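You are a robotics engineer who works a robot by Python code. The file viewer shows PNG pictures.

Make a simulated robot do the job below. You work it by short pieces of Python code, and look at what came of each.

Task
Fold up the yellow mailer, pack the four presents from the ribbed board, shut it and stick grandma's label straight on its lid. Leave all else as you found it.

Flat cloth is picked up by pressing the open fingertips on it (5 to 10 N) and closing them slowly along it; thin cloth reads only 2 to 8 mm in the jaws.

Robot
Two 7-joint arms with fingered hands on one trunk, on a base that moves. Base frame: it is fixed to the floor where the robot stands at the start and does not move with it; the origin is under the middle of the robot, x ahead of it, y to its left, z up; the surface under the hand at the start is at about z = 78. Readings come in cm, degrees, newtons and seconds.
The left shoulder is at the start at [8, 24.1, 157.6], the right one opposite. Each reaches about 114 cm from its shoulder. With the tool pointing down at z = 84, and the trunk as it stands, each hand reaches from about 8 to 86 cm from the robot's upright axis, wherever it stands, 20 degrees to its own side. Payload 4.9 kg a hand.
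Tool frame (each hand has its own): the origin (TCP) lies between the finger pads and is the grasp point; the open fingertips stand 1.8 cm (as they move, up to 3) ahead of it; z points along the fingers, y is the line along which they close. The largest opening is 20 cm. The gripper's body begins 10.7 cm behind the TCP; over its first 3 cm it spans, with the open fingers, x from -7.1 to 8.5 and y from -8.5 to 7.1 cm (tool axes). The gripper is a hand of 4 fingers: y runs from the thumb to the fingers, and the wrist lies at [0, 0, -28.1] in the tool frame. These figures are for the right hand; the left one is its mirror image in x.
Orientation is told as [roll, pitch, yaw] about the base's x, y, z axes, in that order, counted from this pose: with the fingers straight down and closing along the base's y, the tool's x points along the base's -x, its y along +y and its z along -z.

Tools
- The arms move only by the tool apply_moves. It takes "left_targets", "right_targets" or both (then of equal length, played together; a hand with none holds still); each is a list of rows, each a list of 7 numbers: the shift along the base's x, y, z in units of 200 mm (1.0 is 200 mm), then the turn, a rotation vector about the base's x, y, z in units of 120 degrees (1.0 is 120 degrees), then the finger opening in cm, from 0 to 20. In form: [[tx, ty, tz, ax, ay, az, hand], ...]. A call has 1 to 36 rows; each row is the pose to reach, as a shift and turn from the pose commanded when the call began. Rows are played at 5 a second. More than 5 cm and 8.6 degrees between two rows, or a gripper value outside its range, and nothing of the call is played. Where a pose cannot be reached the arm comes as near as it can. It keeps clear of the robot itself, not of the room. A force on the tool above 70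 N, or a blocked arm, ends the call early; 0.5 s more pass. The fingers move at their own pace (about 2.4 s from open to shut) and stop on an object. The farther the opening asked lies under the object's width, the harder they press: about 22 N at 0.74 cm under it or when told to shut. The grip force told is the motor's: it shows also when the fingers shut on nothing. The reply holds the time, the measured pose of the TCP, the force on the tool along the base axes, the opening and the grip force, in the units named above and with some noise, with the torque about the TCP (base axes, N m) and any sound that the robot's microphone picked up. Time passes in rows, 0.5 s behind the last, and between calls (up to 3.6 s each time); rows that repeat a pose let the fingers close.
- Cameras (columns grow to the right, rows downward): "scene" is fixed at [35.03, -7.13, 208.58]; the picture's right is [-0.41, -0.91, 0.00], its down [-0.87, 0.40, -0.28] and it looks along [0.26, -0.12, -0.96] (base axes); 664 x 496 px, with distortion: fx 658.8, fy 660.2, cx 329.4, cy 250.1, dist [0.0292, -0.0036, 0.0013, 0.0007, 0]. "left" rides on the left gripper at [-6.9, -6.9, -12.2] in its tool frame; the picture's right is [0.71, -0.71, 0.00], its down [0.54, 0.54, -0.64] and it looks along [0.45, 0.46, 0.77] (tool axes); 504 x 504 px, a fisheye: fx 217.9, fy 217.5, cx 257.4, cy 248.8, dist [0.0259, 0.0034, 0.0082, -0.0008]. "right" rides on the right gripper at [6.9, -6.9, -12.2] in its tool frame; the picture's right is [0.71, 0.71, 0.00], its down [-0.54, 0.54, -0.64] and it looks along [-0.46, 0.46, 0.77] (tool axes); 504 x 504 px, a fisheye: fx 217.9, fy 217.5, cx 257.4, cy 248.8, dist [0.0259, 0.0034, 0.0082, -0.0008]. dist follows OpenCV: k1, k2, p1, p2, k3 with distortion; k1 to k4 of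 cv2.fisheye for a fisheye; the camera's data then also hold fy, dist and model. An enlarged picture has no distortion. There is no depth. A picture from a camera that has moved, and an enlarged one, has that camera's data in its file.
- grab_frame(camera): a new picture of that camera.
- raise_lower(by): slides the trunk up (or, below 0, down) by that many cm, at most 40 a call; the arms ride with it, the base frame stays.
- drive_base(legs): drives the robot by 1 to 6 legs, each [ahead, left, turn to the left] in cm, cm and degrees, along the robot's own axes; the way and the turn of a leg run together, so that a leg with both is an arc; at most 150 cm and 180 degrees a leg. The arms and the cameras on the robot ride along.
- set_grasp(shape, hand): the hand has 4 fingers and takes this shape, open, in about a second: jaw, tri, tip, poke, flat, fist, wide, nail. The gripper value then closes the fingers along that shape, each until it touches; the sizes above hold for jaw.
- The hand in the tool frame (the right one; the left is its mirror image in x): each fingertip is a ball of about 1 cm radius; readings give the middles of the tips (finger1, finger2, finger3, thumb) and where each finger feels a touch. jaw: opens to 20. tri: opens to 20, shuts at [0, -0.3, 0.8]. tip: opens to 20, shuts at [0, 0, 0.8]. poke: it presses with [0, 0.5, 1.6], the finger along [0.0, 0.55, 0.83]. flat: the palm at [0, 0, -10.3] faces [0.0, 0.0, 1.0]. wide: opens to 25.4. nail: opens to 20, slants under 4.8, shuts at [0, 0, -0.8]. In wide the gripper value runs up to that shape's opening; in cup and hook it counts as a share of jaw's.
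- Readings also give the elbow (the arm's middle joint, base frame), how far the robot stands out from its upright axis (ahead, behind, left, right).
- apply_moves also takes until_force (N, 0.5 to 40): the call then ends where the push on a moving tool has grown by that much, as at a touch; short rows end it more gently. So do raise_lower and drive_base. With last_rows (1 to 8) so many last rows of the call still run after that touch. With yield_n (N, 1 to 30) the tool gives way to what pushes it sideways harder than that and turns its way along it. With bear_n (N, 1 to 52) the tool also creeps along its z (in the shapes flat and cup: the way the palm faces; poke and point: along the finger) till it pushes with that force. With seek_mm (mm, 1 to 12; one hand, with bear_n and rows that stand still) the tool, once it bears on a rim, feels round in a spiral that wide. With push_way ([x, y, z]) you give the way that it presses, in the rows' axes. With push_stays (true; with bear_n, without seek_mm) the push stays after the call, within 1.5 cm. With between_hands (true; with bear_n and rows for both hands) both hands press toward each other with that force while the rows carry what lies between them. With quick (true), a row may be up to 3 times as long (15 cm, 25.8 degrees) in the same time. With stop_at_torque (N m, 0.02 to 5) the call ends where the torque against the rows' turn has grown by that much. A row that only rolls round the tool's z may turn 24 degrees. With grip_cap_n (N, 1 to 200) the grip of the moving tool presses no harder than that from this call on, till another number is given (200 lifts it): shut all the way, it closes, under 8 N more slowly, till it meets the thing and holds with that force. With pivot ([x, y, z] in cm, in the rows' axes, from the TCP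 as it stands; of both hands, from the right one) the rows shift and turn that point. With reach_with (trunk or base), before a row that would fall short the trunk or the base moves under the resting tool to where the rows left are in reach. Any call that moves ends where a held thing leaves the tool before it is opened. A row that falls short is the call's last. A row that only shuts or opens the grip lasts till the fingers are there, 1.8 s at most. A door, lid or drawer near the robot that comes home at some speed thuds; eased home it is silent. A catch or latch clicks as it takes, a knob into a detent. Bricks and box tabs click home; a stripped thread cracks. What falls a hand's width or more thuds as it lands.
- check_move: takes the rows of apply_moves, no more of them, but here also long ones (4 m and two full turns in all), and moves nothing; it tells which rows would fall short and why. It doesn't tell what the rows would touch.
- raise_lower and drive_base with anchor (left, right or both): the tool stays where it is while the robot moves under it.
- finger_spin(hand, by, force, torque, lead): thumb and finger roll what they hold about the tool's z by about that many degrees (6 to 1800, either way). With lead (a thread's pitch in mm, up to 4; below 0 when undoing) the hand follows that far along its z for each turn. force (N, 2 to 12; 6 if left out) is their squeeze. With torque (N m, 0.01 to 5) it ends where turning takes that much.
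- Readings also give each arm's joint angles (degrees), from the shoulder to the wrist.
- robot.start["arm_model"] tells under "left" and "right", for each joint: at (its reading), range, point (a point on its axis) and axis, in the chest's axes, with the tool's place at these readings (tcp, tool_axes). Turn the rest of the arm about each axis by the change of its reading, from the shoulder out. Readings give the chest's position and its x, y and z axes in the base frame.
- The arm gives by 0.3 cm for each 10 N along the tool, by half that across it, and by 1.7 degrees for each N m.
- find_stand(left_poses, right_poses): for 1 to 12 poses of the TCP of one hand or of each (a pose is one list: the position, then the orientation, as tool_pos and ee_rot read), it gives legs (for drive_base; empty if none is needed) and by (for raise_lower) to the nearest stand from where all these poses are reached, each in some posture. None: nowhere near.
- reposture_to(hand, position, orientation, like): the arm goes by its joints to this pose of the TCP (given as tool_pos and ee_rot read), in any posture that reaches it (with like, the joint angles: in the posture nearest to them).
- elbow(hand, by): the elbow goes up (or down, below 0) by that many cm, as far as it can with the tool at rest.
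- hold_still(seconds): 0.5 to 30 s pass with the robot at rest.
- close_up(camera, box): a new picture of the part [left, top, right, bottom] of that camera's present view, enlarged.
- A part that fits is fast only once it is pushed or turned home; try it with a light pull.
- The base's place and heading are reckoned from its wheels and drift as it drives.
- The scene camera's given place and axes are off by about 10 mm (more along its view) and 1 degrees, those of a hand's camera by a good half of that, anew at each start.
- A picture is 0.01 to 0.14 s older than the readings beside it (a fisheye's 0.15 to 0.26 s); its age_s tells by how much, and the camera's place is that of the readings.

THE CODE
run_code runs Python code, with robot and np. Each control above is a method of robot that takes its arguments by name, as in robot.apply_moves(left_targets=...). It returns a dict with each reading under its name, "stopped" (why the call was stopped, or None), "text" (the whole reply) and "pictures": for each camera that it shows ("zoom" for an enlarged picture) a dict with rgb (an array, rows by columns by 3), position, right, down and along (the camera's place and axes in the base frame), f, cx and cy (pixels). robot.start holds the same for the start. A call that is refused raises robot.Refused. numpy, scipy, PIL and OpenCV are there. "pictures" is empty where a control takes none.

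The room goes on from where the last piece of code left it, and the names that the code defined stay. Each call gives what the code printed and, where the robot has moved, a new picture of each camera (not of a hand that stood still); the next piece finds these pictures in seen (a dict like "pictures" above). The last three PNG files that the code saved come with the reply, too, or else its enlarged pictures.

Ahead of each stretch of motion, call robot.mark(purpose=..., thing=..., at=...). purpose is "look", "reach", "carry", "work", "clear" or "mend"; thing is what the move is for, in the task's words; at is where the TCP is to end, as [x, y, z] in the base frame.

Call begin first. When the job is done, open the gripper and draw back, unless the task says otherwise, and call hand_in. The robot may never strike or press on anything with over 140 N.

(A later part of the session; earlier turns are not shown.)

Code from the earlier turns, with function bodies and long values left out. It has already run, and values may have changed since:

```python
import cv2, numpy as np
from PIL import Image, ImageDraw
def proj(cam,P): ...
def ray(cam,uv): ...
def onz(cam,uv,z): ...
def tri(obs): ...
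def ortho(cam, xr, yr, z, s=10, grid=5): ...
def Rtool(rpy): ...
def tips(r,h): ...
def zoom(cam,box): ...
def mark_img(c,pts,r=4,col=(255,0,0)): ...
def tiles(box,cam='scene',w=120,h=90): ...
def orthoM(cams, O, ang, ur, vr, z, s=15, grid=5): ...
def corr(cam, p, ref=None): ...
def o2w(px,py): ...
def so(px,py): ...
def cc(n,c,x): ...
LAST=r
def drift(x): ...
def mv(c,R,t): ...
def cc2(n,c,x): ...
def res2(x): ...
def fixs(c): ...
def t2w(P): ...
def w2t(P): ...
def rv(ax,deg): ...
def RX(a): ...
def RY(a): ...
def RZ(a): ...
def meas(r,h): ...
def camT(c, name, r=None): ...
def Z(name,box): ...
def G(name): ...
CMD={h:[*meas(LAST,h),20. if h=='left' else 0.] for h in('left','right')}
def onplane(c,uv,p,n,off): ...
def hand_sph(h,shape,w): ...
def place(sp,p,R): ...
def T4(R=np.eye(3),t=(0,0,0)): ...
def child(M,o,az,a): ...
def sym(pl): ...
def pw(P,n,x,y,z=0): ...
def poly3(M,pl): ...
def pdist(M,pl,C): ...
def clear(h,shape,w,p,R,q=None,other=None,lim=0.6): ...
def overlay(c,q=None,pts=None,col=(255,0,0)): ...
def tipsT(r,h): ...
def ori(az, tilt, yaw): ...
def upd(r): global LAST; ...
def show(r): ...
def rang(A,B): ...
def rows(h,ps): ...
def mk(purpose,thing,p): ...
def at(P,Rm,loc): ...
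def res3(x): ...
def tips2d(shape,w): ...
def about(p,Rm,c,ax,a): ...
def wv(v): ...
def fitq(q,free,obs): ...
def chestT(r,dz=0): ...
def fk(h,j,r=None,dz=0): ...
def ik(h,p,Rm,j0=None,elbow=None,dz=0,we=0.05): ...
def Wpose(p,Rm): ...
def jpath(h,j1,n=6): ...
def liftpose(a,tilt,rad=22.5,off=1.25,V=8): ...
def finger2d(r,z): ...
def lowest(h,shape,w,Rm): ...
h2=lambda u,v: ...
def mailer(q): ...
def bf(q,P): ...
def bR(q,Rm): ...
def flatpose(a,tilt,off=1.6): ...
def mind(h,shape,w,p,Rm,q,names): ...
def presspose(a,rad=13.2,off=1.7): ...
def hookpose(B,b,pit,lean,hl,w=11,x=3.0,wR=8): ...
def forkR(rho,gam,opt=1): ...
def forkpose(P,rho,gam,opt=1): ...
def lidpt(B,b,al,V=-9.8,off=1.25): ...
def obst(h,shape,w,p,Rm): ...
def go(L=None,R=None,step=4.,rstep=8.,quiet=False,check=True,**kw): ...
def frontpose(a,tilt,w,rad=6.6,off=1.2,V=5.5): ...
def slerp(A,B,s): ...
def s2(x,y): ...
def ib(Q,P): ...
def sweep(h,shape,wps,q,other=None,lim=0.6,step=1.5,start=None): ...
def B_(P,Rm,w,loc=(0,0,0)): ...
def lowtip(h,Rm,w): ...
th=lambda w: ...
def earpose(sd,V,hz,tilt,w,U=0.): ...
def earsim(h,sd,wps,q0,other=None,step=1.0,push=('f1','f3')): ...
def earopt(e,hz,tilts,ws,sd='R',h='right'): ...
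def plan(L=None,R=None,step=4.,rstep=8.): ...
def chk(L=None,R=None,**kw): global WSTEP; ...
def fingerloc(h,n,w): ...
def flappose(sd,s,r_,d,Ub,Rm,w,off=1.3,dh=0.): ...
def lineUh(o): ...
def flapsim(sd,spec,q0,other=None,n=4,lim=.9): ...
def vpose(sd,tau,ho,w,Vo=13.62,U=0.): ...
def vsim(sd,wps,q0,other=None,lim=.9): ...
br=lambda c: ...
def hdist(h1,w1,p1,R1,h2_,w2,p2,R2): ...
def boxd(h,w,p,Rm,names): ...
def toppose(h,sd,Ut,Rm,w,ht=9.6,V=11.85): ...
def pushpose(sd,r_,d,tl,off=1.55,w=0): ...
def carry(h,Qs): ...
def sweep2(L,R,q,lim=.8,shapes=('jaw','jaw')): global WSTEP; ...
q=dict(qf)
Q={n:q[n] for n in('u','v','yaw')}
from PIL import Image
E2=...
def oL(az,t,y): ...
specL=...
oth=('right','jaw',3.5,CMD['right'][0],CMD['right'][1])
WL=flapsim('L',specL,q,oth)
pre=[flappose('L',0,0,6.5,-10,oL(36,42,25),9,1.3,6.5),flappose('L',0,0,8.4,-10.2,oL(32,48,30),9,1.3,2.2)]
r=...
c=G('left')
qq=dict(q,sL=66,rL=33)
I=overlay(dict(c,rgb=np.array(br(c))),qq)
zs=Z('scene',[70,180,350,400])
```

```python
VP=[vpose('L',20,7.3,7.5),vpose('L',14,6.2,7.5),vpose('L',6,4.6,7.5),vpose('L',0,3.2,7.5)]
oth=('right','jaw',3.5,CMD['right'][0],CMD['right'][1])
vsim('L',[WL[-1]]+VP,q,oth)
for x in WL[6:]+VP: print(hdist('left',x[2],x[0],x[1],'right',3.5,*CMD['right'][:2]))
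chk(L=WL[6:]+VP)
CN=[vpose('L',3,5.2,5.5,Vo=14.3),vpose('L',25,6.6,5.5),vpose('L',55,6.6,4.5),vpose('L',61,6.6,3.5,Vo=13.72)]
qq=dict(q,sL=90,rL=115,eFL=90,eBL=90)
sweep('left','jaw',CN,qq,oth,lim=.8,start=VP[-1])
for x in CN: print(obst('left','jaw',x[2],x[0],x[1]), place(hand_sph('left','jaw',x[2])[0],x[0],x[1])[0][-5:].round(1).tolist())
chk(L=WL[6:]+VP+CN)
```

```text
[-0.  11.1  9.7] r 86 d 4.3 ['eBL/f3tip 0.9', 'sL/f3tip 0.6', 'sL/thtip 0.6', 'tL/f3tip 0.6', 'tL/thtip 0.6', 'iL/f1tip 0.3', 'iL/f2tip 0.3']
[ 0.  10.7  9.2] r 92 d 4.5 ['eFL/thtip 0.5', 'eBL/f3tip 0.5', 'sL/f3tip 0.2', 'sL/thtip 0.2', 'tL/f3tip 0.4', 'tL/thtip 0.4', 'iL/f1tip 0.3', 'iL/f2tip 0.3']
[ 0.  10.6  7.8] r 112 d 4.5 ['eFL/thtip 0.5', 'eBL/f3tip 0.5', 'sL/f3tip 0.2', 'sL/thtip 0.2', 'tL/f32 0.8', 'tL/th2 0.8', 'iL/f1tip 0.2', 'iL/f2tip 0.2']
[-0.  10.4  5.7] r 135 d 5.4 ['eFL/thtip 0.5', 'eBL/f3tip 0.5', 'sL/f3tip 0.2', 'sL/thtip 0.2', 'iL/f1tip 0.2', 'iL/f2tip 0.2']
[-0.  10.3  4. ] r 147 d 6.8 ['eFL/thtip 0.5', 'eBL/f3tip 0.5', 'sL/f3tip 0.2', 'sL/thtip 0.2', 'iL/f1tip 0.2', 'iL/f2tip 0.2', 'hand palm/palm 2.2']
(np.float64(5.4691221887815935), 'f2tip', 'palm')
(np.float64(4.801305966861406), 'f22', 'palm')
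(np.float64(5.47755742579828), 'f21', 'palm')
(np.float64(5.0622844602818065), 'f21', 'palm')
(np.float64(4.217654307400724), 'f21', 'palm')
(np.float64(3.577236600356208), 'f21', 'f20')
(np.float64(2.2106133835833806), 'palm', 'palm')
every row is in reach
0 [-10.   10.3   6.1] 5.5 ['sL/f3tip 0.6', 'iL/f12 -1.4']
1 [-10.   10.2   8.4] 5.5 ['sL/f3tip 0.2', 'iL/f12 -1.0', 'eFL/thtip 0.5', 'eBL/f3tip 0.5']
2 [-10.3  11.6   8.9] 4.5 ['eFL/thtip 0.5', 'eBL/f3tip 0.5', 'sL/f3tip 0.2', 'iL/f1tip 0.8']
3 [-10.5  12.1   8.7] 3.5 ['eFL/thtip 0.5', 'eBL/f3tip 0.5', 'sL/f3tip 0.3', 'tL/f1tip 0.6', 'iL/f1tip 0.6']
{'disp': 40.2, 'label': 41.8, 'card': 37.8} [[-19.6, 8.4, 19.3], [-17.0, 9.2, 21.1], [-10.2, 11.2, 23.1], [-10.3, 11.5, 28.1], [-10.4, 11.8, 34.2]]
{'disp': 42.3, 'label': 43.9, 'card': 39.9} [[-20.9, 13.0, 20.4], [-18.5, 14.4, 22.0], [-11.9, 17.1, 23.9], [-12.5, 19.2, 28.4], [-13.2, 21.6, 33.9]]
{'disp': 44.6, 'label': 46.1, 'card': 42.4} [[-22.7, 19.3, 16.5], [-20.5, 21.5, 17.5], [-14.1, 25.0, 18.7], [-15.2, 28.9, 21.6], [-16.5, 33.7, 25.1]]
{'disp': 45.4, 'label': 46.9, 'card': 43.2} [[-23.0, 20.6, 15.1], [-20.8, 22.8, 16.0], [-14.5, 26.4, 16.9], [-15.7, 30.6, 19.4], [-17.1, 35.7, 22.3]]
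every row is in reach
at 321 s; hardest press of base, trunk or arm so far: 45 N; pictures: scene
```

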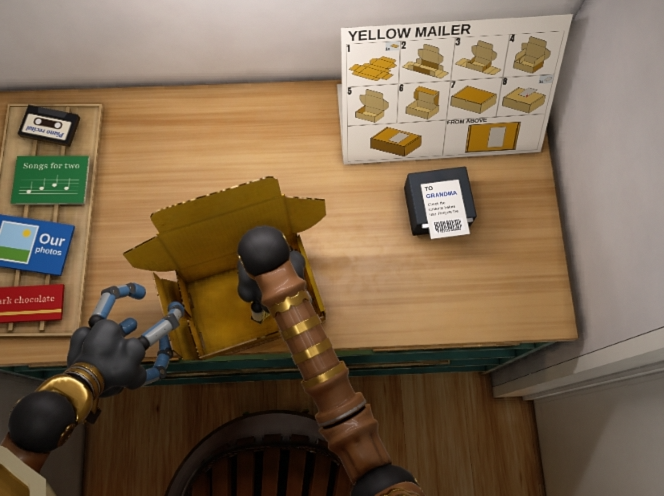

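```python
mk('work','left side of the yellow mailer',VP[-1][0])
r=go(L=WL[6:]+VP,step=[1.6,1.4,1.2,1,1,1,1],rstep=4,until_force=14)
print(ib(Q,meas(r,'left')[0]))
qq=dict(q,sL=90,rL=147,eFL=90,eBL=90)
c=G('left'); I=overlay(dict(c,rgb=np.array(br(c))),qq); I.resize((1008,1008)).save('a.png')
c=G('right'); I=br(c); I.resize((1008,1008)).save('b.png')
zs=Z('scene',[110,200,330,380]); Image.fromarray(zs['rgb']).save('c.png')
```

```text
t 328.7 stopped: None trunk 149.74
left jaw p [-9.69  8.86  4.04] z [-0.   -0.01 -1.  ] y [ 0.87 -0.49  0.  ] F [ 0.85 -0.52  1.2 ] w 7.59 g 0.0 
    j [-41.4, -7.3, 17.3, 110.0, 2.6, -102.9, -4.7] elbow [-47.54  26.31  27.  ]
right jaw p [-5.34 -5.69  2.26] z [-0. -0. -1.] y [ 0.49  0.87 -0.  ] F [-1.55 -1.26 27.  ] w 3.44 g 0.1 
    j [3.8, -0.2, -28.1, 100.5, -0.2, -100.5, -36.3] elbow [-43.19 -22.59  26.92]
  > left_touch: [[-4.61, -0.59, 2.04], [0.69, 4.62, 2.03], [4.08, 0.57, 0.89], -]
  > right_still pressing with: 28
  > right_touch: [[2.58, 0.1, 1.89], [-0.22, 2.48, 1.78], [-2.48, 0.01, 1.93], [-0.01, -2.8, 1.93]]
  > left joints allow a turn about the tool's z of: [170.0, -180.0]
  > hardest press of base, trunk or arm so far: 45 N
[-0.1  10.18  4.04]
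at 329 s; hardest press of base, trunk or arm so far: 45 N; pictures: scene, left, a.png, b.png, c.png
```

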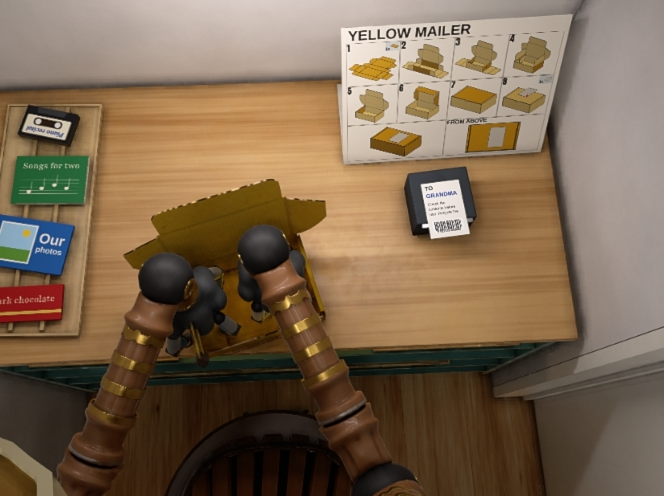

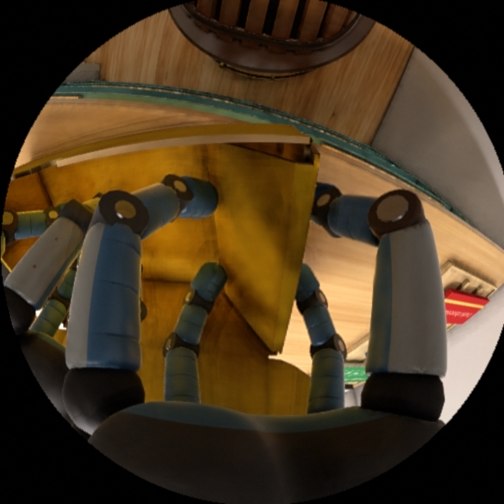

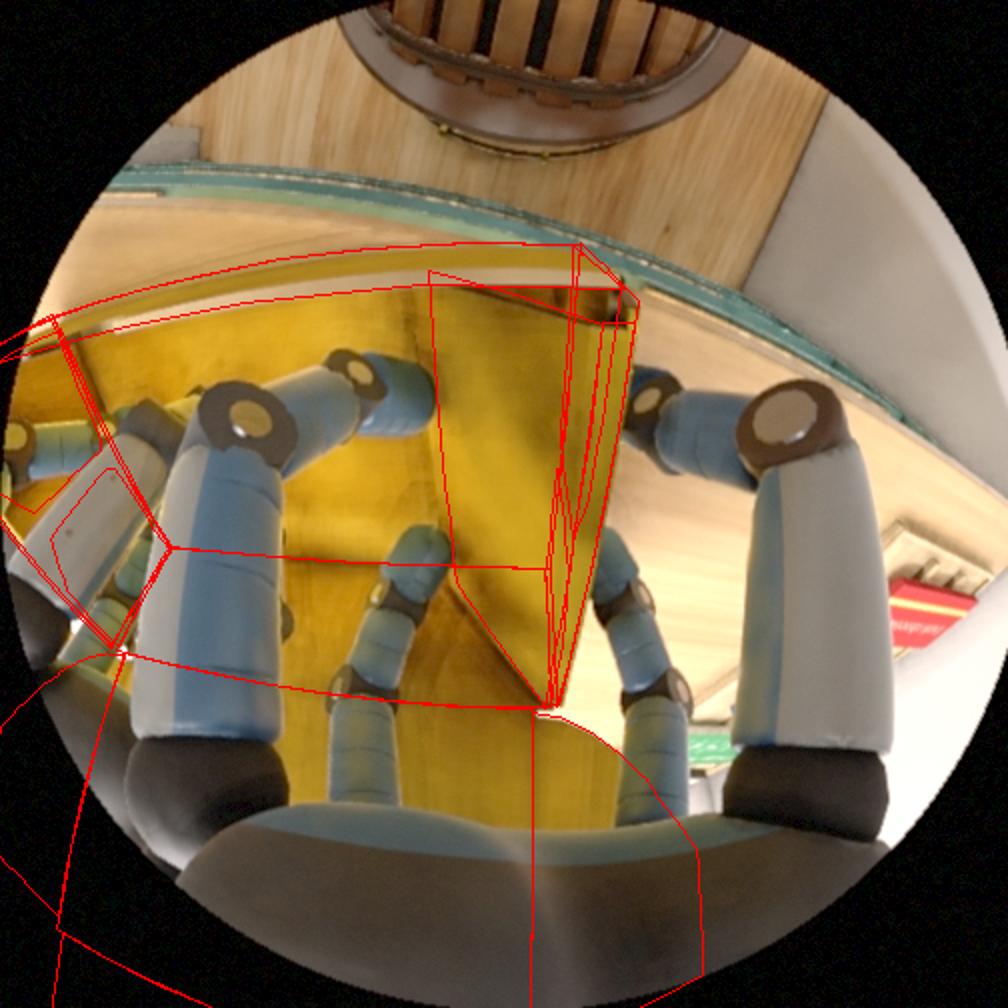

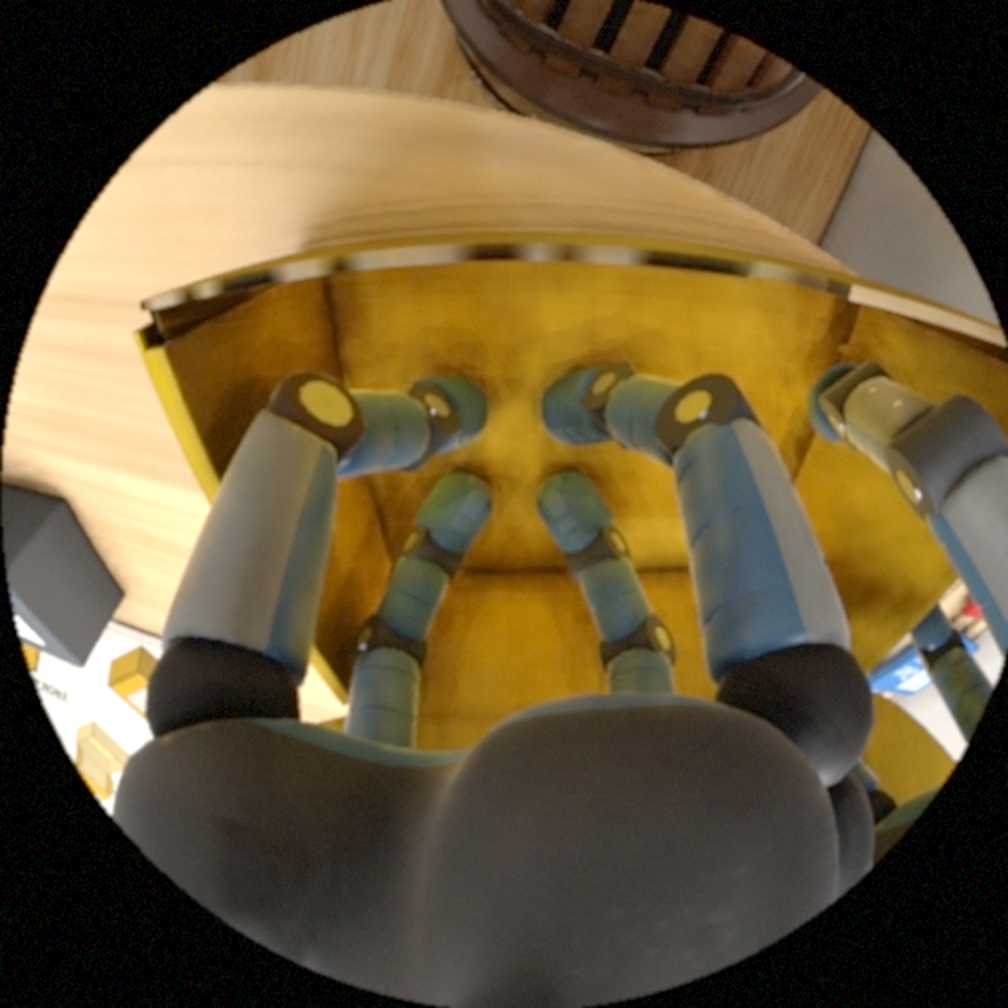

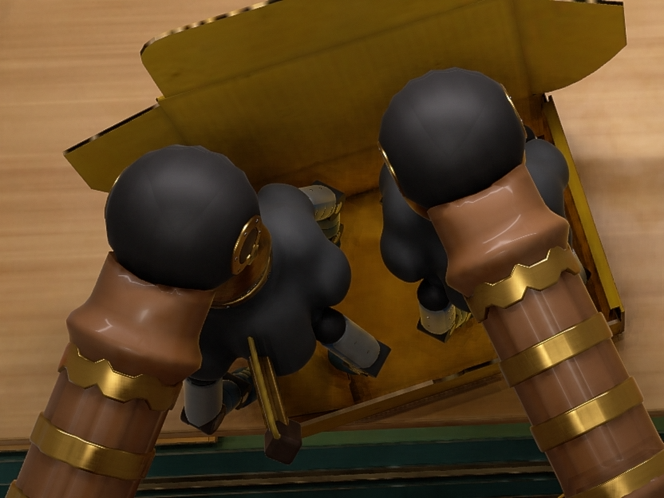

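```python
PP=[pushpose('L',122,6,42,off=3),pushpose('L',135,5.9,44),pushpose('L',150,5.9,46),pushpose('L',165,6,48),pushpose('L',179,6.15,50),pushpose('L',183,6.15,50)]
for x in PP: print(ib(Q,x[0]).round(2))
up=B_([0,-4.3,4.5],ori(90,8,-45),2,(0,0,.8)); mid=B_([0,-0.5,6.5],ori(90,28,-45),0,(0,0,.8))
qq=lambda r_:dict(q,sL=90,rL=r_,eFL=90,eBL=90)
sv=list(CMD['left']); CMD['left']=list(CN[-1])
sweep2([CN[-1]]*8,[up,mid]+PP,[qq(112)]*3+[qq(135),qq(150),qq(165),qq(179),qq(180)])
CMD['left']=sv
chk(R=[up,mid]+PP)
for x in [up,mid]+PP:
    print(ik('right',x[0],x[1]))
```

```text
[0.   4.59 8.21]
[-0.    5.98  5.75]
[0.   6.93 4.47]
[0.   8.16 3.39]
[-0.    9.53  2.64]
[-0.    9.96  2.54]
0 ['L:eFL/thtip 0.6', 'L:eBL/f3tip 0.6', 'L:sL/f3tip 0.3', 'L:tL/f1tip 0.6', 'L:iL/f1tip 0.6', 'R:base/f3tip 0.7', 'R:tR/f31 0.7', 'R:iR/f31 0.7']
1 ['L:eFL/thtip 0.6', 'L:eBL/f3tip 0.6', 'L:sL/f3tip 0.3', 'L:tL/f1tip 0.6', 'L:iL/f1tip 0.6']
2 ['L:eFL/thtip 0.6', 'L:eBL/f3tip 0.6', 'L:sL/f3tip 0.3', 'L:tL/f1tip 0.6', 'L:iL/f1tip 0.6', 'R:iL/f3tip 0.5']
3 ['L:eFL/thtip 0.6', 'L:eBL/f3tip 0.6', 'L:sL/f3tip 0.3', 'L:tL/f1tip 0.7', 'L:iL/f1tip 0.7', 'R:iL/f1tip 0.4']
4 ['L:eFL/thtip 0.6', 'L:eBL/f3tip 0.6', 'L:sL/f3tip 0.3', 'L:tL/f1tip 0.8', 'L:iL/f1tip 0.8', 'R:iL/f1tip 0.3']
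5 ['L:eFL/thtip 0.6', 'L:eBL/f3tip 0.6', 'L:sL/f3tip 0.3', 'L:hand f1tip/f11 2.6', 'R:iL/f1tip 0.1']
6 ['L:eFL/thtip 0.6', 'L:eBL/f3tip 0.6', 'L:sL/f3tip 0.3', 'L:hand f1tip/f11 2.0', 'R:base/f3tip 0.4', 'R:iL/f1tip -0.1', 'R:table/f3tip 0.6', 'R:eFL/f1tip 0.4', 'R:eBL/f2tip 0.4', 'R:sL/f1tip 0.6']
7 ['L:eFL/thtip 0.6', 'L:eBL/f3tip 0.6', 'L:sL/f3tip 0.3', 'L:hand thtip/f12 1.6', 'R:table/f3tip 0.5', 'R:base/f3tip 0.3', 'R:eFL/f1tip -0.1', 'R:eBL/f2tip -0.1', 'R:sL/f1tip 0.2', 'R:iL/f1tip -0.4']
every row is in reach
(array([   6.05,   -0.1 ,  -25.86,  103.93,    8.26, -103.27,  -38.86]), np.float64(2.3834011760460504e-05), array([-43.23, -22.86,  27.12]))
(array([   9.79,   -0.37,  -22.23,  102.68,   28.63, -102.5 ,  -41.86]), np.float64(6.839601655726481e-05), array([-43.3 , -23.33,  27.11]))
(array([ 10.1 ,  -0.7 , -22.23,  98.95,  42.31, -98.62, -41.9 ]), np.float64(9.715814239596533e-05), array([-43.54, -23.3 ,  27.09]))
(array([  9.75,  -0.79, -22.69,  94.72,  43.92, -94.86, -44.05]), np.float64(0.00011065031689952708), array([-43.62, -23.24,  27.08]))
(array([  9.55,  -0.66, -22.86,  91.87,  45.84, -92.65, -45.59]), np.float64(0.00012380320829701285), array([-43.53, -23.23,  27.09]))
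(array([  9.09,  -0.44, -23.19,  89.16,  47.89, -90.39, -46.83]), np.float64(0.00013868704980381284), array([-43.38, -23.2 ,  27.1 ]))
(array([  8.46,  -0.17, -23.61,  86.81,  50.05, -88.31, -47.75]), np.float64(0.00015426648331230626), array([-43.18, -23.17,  27.12]))
(array([  8.17,  -0.15, -23.88,  86.64,  50.08, -87.79, -47.5 ]), np.float64(0.00015543846359354667), array([-43.18, -23.13,  27.12]))
at 329 s; hardest press of base, trunk or arm so far: 45 N; pictures: scene
```

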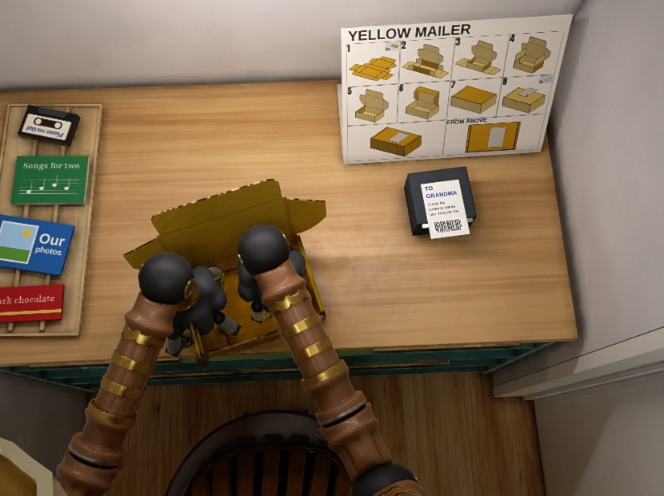

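```python
mk('work','left side of the yellow mailer',CN[-1][0])
r=go(L=CN,step=1.5,rstep=6)
qq_=dict(q,sL=90,rL=115,eFL=90,eBL=90)
c=G('left'); I=overlay(dict(c,rgb=np.array(br(c))),qq_); I.resize((1008,1008)).save('a.png')
c=G('right'); I=overlay(dict(c,rgb=np.array(br(c))),qq_); I.resize((1008,1008)).save('b.png')
zs=Z('scene',[110,200,330,380]); overlay(zs,qq_).save('c.png')
```

```text
t 332.3 stopped: None trunk 149.68
left jaw p [-10.64  12.25   8.61] z [ 0.24 -0.84 -0.49] y [ 0.78 -0.13  0.62] F [-0.65  0.82  0.2 ] w 4.0 g 16.1 
    j [-23.7, -21.6, 30.2, 105.6, 71.6, -79.2, -42.5] elbow [-58.07  31.    28.86]
right jaw p [-5.47 -5.69  2.11] z [ 0.  0. -1.] y [0.49 0.87 0.  ] F [-1.3  -1.05 26.7 ] w 3.52 g 0.0 
    j [3.9, -0.3, -28.0, 100.6, -0.1, -100.2, -36.5] elbow [-43.56 -22.64  27.1 ]
  > left_touch: [-, -, [0.76, 0.39, 0.52], [-0.64, -1.87, 1.34]]
  > right_still pressing with: 28
  > right_touch: [[2.49, -0.03, 1.92], [-0.06, 2.57, 1.93], [-2.44, 0.02, 1.95], [0.01, -2.94, 1.92]]
  > left joints allow a turn about the tool's z of: [130.0, -220.0]
  > hardest press of base, trunk or arm so far: 45 N
at 332 s; hardest press of base, trunk or arm so far: 45 N; pictures: scene, left, a.png, b.png, c.png
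```

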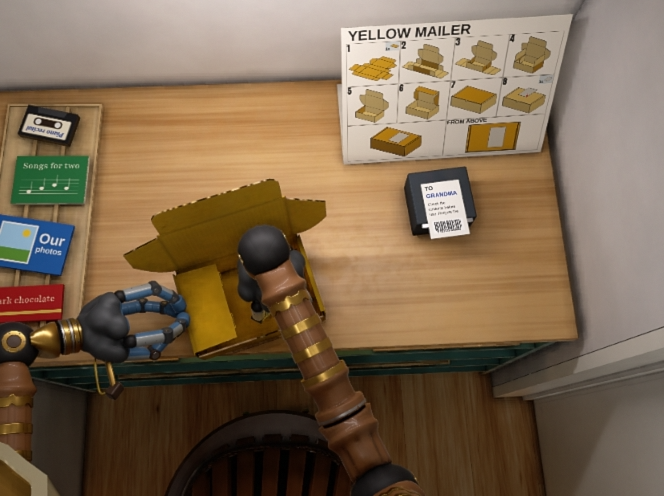

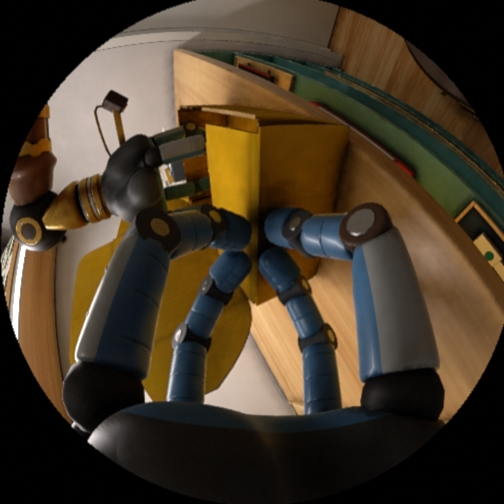

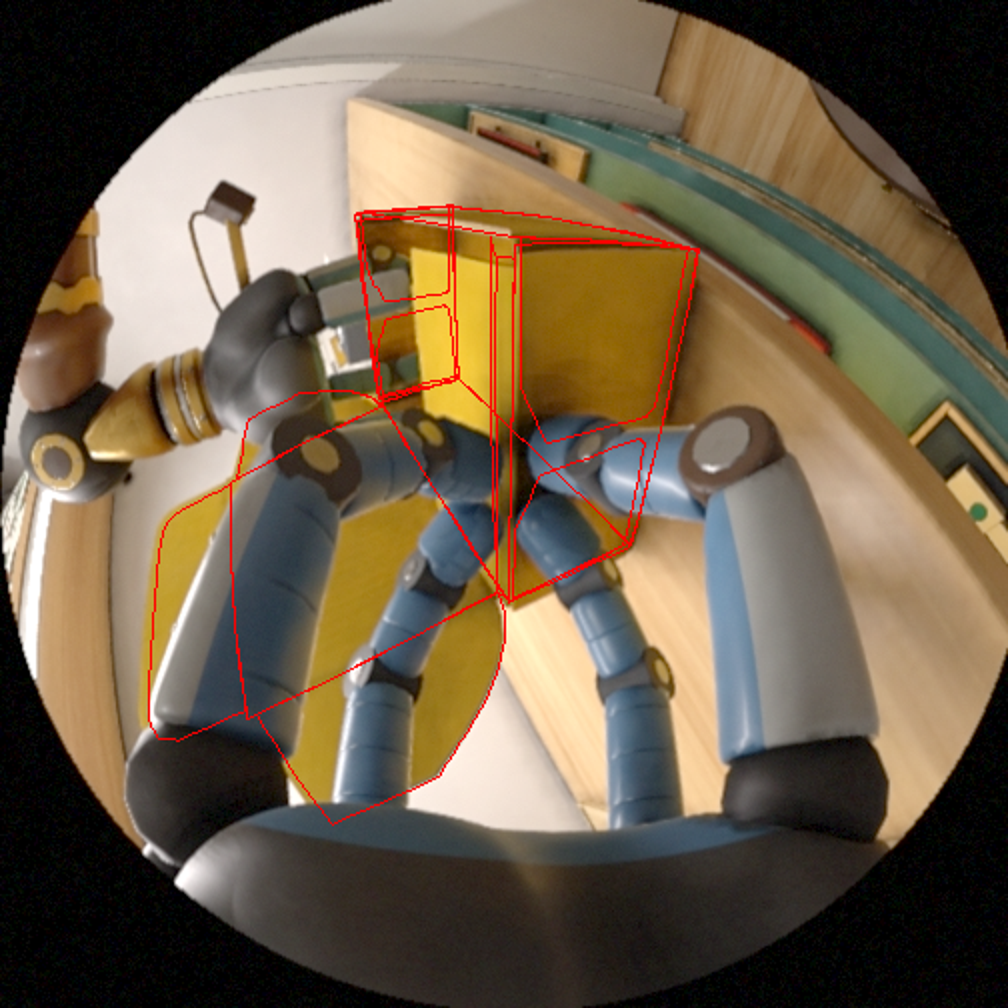

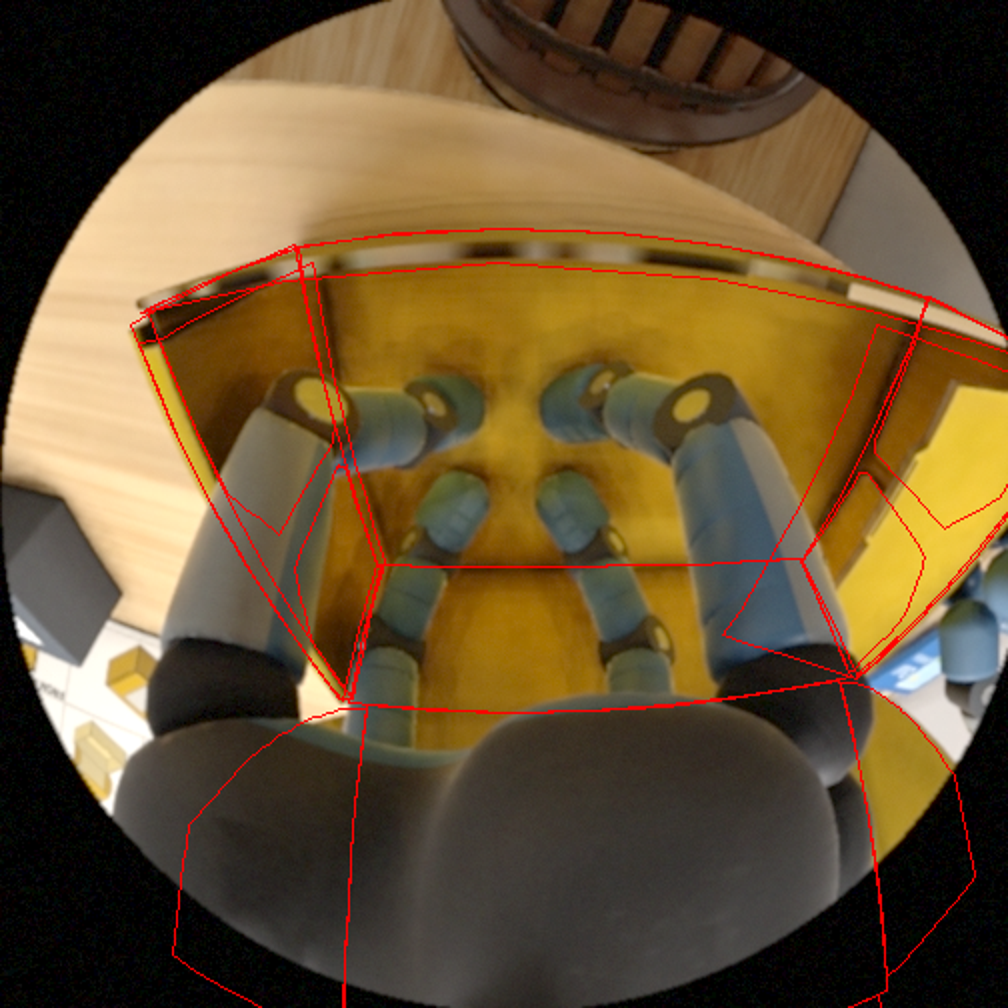

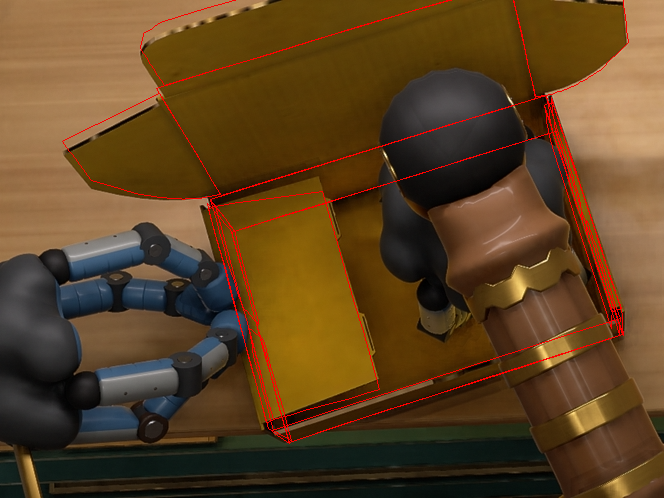

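```python
T=tipsT(LAST,'left'); print(ib(Q,T).round(2)); p,Rm=meas(LAST,'left'); print(((T-p)@Rm).round(2))
print(LAST['left_opening'],LAST['left_grasp_force'])
zl=Z('left',[170,90,370,320]); br(zl).save('a.png')
zs=Z('scene',[150,250,260,370]); Image.fromarray(zs['rgb']).save('b.png')
```

```text
[[-1.01 13.33  9.51]
 [ 0.85 13.33  9.49]
 [ 0.89 14.23  7.8 ]
 [-1.43 14.19  7.27]]
[[-1.32  0.03 -0.12]
 [ 0.    1.34 -0.1 ]
 [ 1.39  0.03 -0.07]
 [ 0.07 -1.94  0.21]]
4.0 16.1
at 332 s; hardest press of base, trunk or arm so far: 45 N; pictures: a.png, b.png
```

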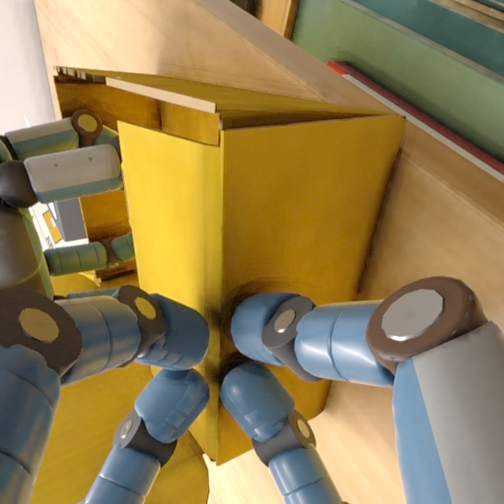

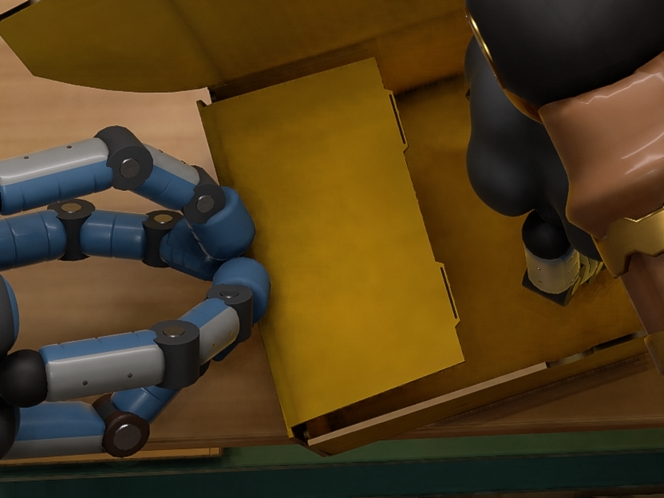

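```python
CNL=vpose('L',65.8,5.8,4.6,Vo=13.72)
print(obst('left','jaw',4.6,CNL[0],CNL[1]),place(hand_sph('left','jaw',4.6)[0],CNL[0],CNL[1])[0][-5:].round(1).tolist())
mk('work','left side of the yellow mailer',CNL[0])
r=go(L=[CNL]*2,step=1,rstep=3)
T=tipsT(LAST,'left'); print(ib(Q,T).round(2))
zs=Z('scene',[150,250,260,370]); Image.fromarray(zs['rgb']).save('b.png'); overlay(zs,dict(qq_,rL=112)).save('c.png')
```

```text
{'disp': 45.4, 'label': 46.9, 'card': 43.0} [[-23.1, 21.0, 13.7], [-21.0, 23.3, 14.4], [-14.7, 27.0, 15.2], [-15.9, 31.4, 17.3], [-17.4, 36.8, 19.8]]
t 333.4 stopped: None trunk 149.68
left jaw p [-10.34  12.05   8.3 ] z [ 0.25 -0.88 -0.41] y [ 0.76 -0.09  0.65] F [-0.72  2.62  1.2 ] w 4.59 g 0.0 
    j [-22.8, -20.7, 30.7, 101.4, 77.0, -79.7, -47.9] elbow [-57.37  30.97  28.37]
right jaw p [-5.48 -5.69  2.11] z [ 0.  0. -1.] y [0.49 0.87 0.  ] F [-0.84 -1.41 28.  ] w 3.53 g 0.0 
    j [3.9, -0.4, -27.9, 100.7, 0.0, -100.2, -36.6] elbow [-43.56 -22.64  27.1 ]
  > left_touch: [-, -, [3.5, 0.56, 1.93], -]
  > right_still pressing with: 28
  > right_touch: [[2.52, -0.12, 1.89], [-0.04, 2.5, 1.92], [-2.57, 0.03, 1.93], [0.0, -2.86, 1.86]]
  > left joints allow a turn about the tool's z of: [120.0, -220.0]
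  > hardest press of base, trunk or arm so far: 45 N
[[-2.15 11.73 10.04]
 [ 2.36 11.76  9.99]
 [ 2.69 13.7   5.56]
 [-2.17 13.67  5.86]]
at 333 s; hardest press of base, trunk or arm so far: 45 N; pictures: scene, left, b.png, c.png
```

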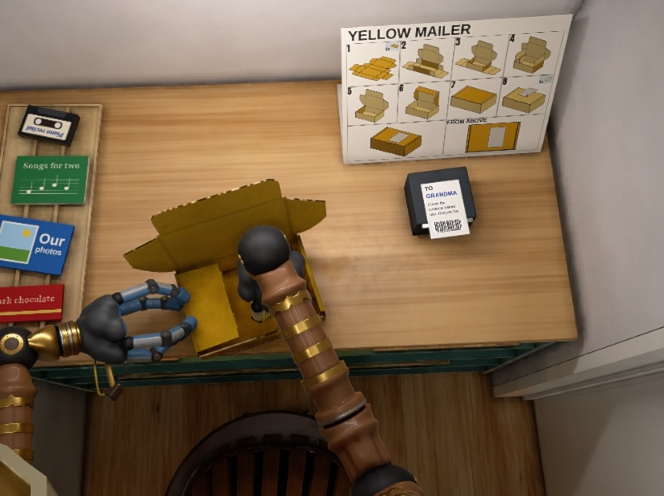

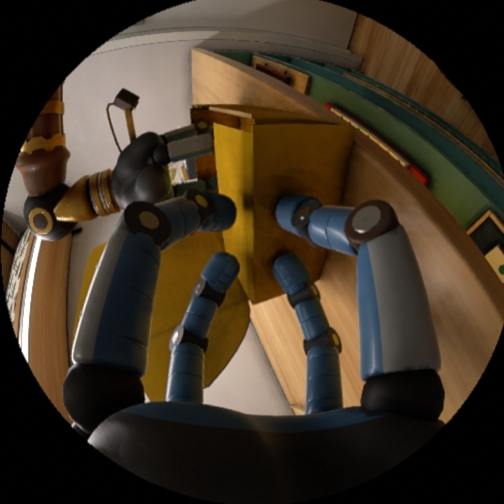

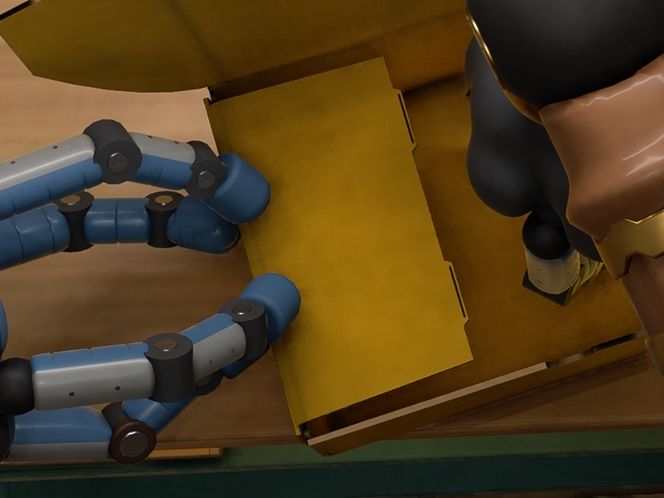

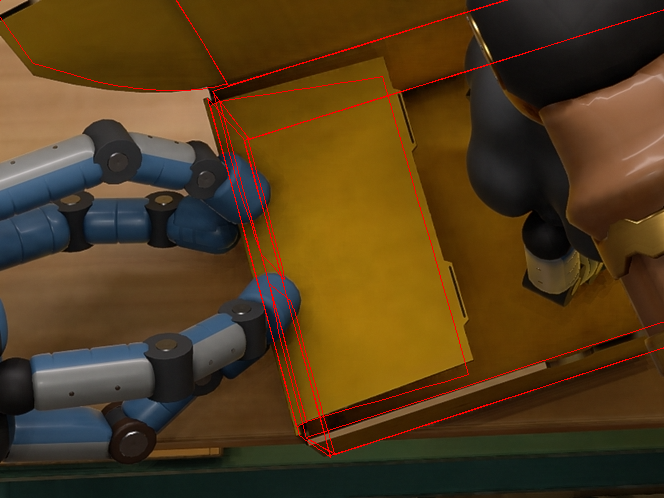

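```python
print(mailer(q)['iL'][1])
cr=G('right'); zr=Z('right',[384,150,504,340]); br(zr).save('a.png')
zl=Z('left',[170,90,330,250]); br(zl).save('b.png')
I=Image.fromarray(np.array(br(zr))); D=ImageDraw.Draw(I)
for rr,col in((80,'red'),(95,'blue'),(110,'white')):
    M,pl=mailer(dict(qq_,rL=rr))['iL']; P=poly3(M,pl); uv=proj(zr,np.vstack([P,P[:1]])); D.line([tuple(x) for x in uv],fill=col)
I.save('c.png')
```

```text
[[ 0.    7.63]
 [ 7.66  7.33]
 [ 7.66 -7.33]
 [ 0.   -7.63]]
at 333 s; hardest press of base, trunk or arm so far: 45 N; pictures: a.png, b.png, c.png
```

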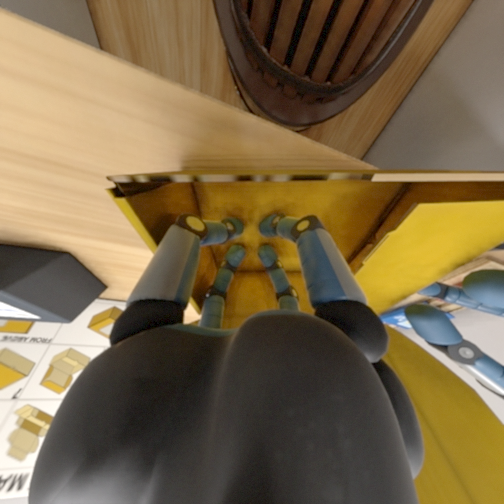

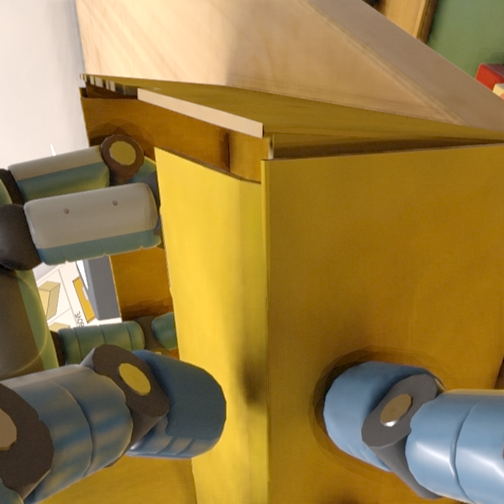

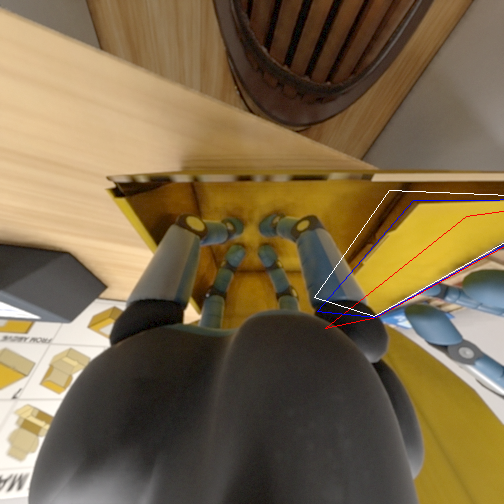

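```python
up=B_([0,-4.0,5.5],ori(90,5,-45),2,(0,0,.8)); mid=B_([0,-0.6,10.3],ori(90,18,-45),0,(0,0,.8))
PP=[pushpose('L',93,5.9,28,off=3),pushpose('L',105,5.9,34),pushpose('L',120,5.9,40),pushpose('L',135,5.9,44),pushpose('L',150,5.9,46),pushpose('L',165,6,48),pushpose('L',179,6.05,50),pushpose('L',183,6.05,50)]
sweep2([tuple(CMD['left'])]*10,[up,mid]+PP,[qq(93)]*3+[qq(x) for x in(105,120,135,150,165,179,180)],lim=.6)
chk(R=[up,mid]+PP)
for x in PP: print(ib(Q,x[0]+x[1]@[0,0,.8]).round(2))
```

```text
0 ['L:eFL/thtip 0.4', 'L:eBL/f3tip 0.4', 'L:sL/f3tip 0.2', 'L:tL/f1tip 0.6', 'L:iL/f1tip 0.6', 'R:base/f3tip 0.5']
1 ['L:eFL/thtip 0.4', 'L:eBL/f3tip 0.4', 'L:sL/f3tip 0.2', 'L:tL/f1tip 0.6', 'L:iL/f1tip 0.6']
2 ['L:eFL/thtip 0.4', 'L:eBL/f3tip 0.4', 'L:sL/f3tip 0.2', 'L:tL/f1tip 0.6', 'L:iL/f1tip 0.6']
3 ['L:eFL/thtip 0.4', 'L:eBL/f3tip 0.4', 'L:sL/f3tip 0.2', 'R:iL/f3tip 0.1']
4 ['L:eFL/thtip 0.4', 'L:eBL/f3tip 0.4', 'L:sL/f3tip 0.2', 'R:iL/f3tip 0.3']
5 ['L:eFL/thtip 0.4', 'L:eBL/f3tip 0.4', 'L:sL/f3tip 0.2', 'R:iL/f1tip 0.4']
6 ['L:eFL/thtip 0.4', 'L:eBL/f3tip 0.4', 'L:sL/f3tip 0.2', 'R:iL/f1tip 0.3']
7 ['L:eFL/thtip 0.4', 'L:eBL/f3tip 0.4', 'L:sL/f3tip 0.2', 'L:hand f2tip/f21 2.4', 'R:iL/f1tip 0.1']
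8 ['L:eFL/thtip 0.4', 'L:eBL/f3tip 0.4', 'L:sL/f3tip 0.2', 'L:hand thtip/f12 1.6', 'R:iL/f1tip -0.1', 'R:base/f3tip 0.5', 'R:eFL/f1tip 0.4', 'R:eBL/f2tip 0.4']
9 ['L:eFL/thtip 0.4', 'L:eBL/f3tip 0.4', 'L:sL/f3tip 0.2', 'L:hand thtip/f12 1.2', 'R:table/f3tip 0.6', 'R:base/f3tip 0.4', 'R:eFL/f1tip -0.1', 'R:eBL/f2tip -0.1', 'R:sL/f1tip 0.2', 'R:iL/f1tip -0.4']
every row is in reach
[-0.    5.75 10.94]
[-0.    5.7   8.22]
[0.   5.92 6.64]
[-0.    6.53  5.17]
[0.   7.51 3.92]
[0.   8.75 2.86]
[ 0.   10.14  2.23]
[ 0.   10.57  2.13]
at 333 s; hardest press of base, trunk or arm so far: 45 N; pictures: scene
```

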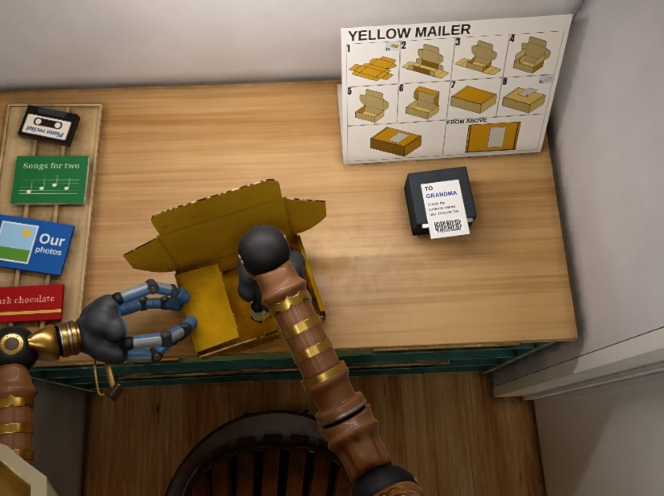

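```python
PP2=[pushpose('L',105,5.9,34),pushpose('L',120,5.9,40),pushpose('L',135,6.0,44),pushpose('L',150,6.4,46),pushpose('L',160,6.75,48)]
PP3=[pushpose('L',179,5.85,50),pushpose('L',183,5.7,50)]
mk('reach','left inner panel of the yellow mailer',PP[0][0])
r=go(R=[up,mid,PP[0]],step=3,quiet=True)
print(ib(Q,meas(r,'right')[0]).round(2),ib(Q,PP[0][0]).round(2),r['right_opening'])
mk('work','left inner panel of the yellow mailer',PP3[-1][0])
r=go(R=PP2,step=1.2,until_force=14)
print(ib(Q,meas(r,'right')[0]).round(2),ib(Q,PP2[-1][0]).round(2))
zs=Z('scene',[150,230,290,370]); overlay(zs,qq(160)).save('a.png'); Image.fromarray(zs['rgb']).save('b.png')
c=G('right'); I=overlay(dict(c,rgb=np.array(br(c))),qq(160)); I.resize((1008,1008)).save('c.png')
```

```text
[-0.22  5.08 11.91] [-0.    5.38 11.64] 0.0
t 339.5 stopped: None trunk 149.78
left jaw p [-10.18  12.06   8.36] z [ 0.24 -0.88 -0.41] y [ 0.76 -0.09  0.65] F [-0.81  0.97 -0.3 ] w 4.6 g 0.0 
    j [-22.8, -20.8, 30.5, 101.4, 77.0, -79.6, -47.9] elbow [-57.49  30.85  28.19]
right jaw p [-8.96  6.5   2.76] z [-0.2   0.72 -0.67] y [0.55 0.65 0.53] F [ 0.43 -0.26  0.6 ] w 0.0 g 22.2 
    j [8.2, -0.8, -21.5, 88.8, 48.0, -90.4, -48.2] elbow [-43.34 -23.32  26.91]
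  > left_touch: [-, -, -, [-0.66, -3.53, 1.94]]
  > right joints allow a turn about the tool's z of: [220.0, -120.0]
  > hardest press of base, trunk or arm so far: 45 N
[-0.03  7.71  2.76] [-0.    7.44  2.97]
at 340 s; hardest press of base, trunk or arm so far: 45 N; pictures: scene, right, a.png, b.png, c.png
```

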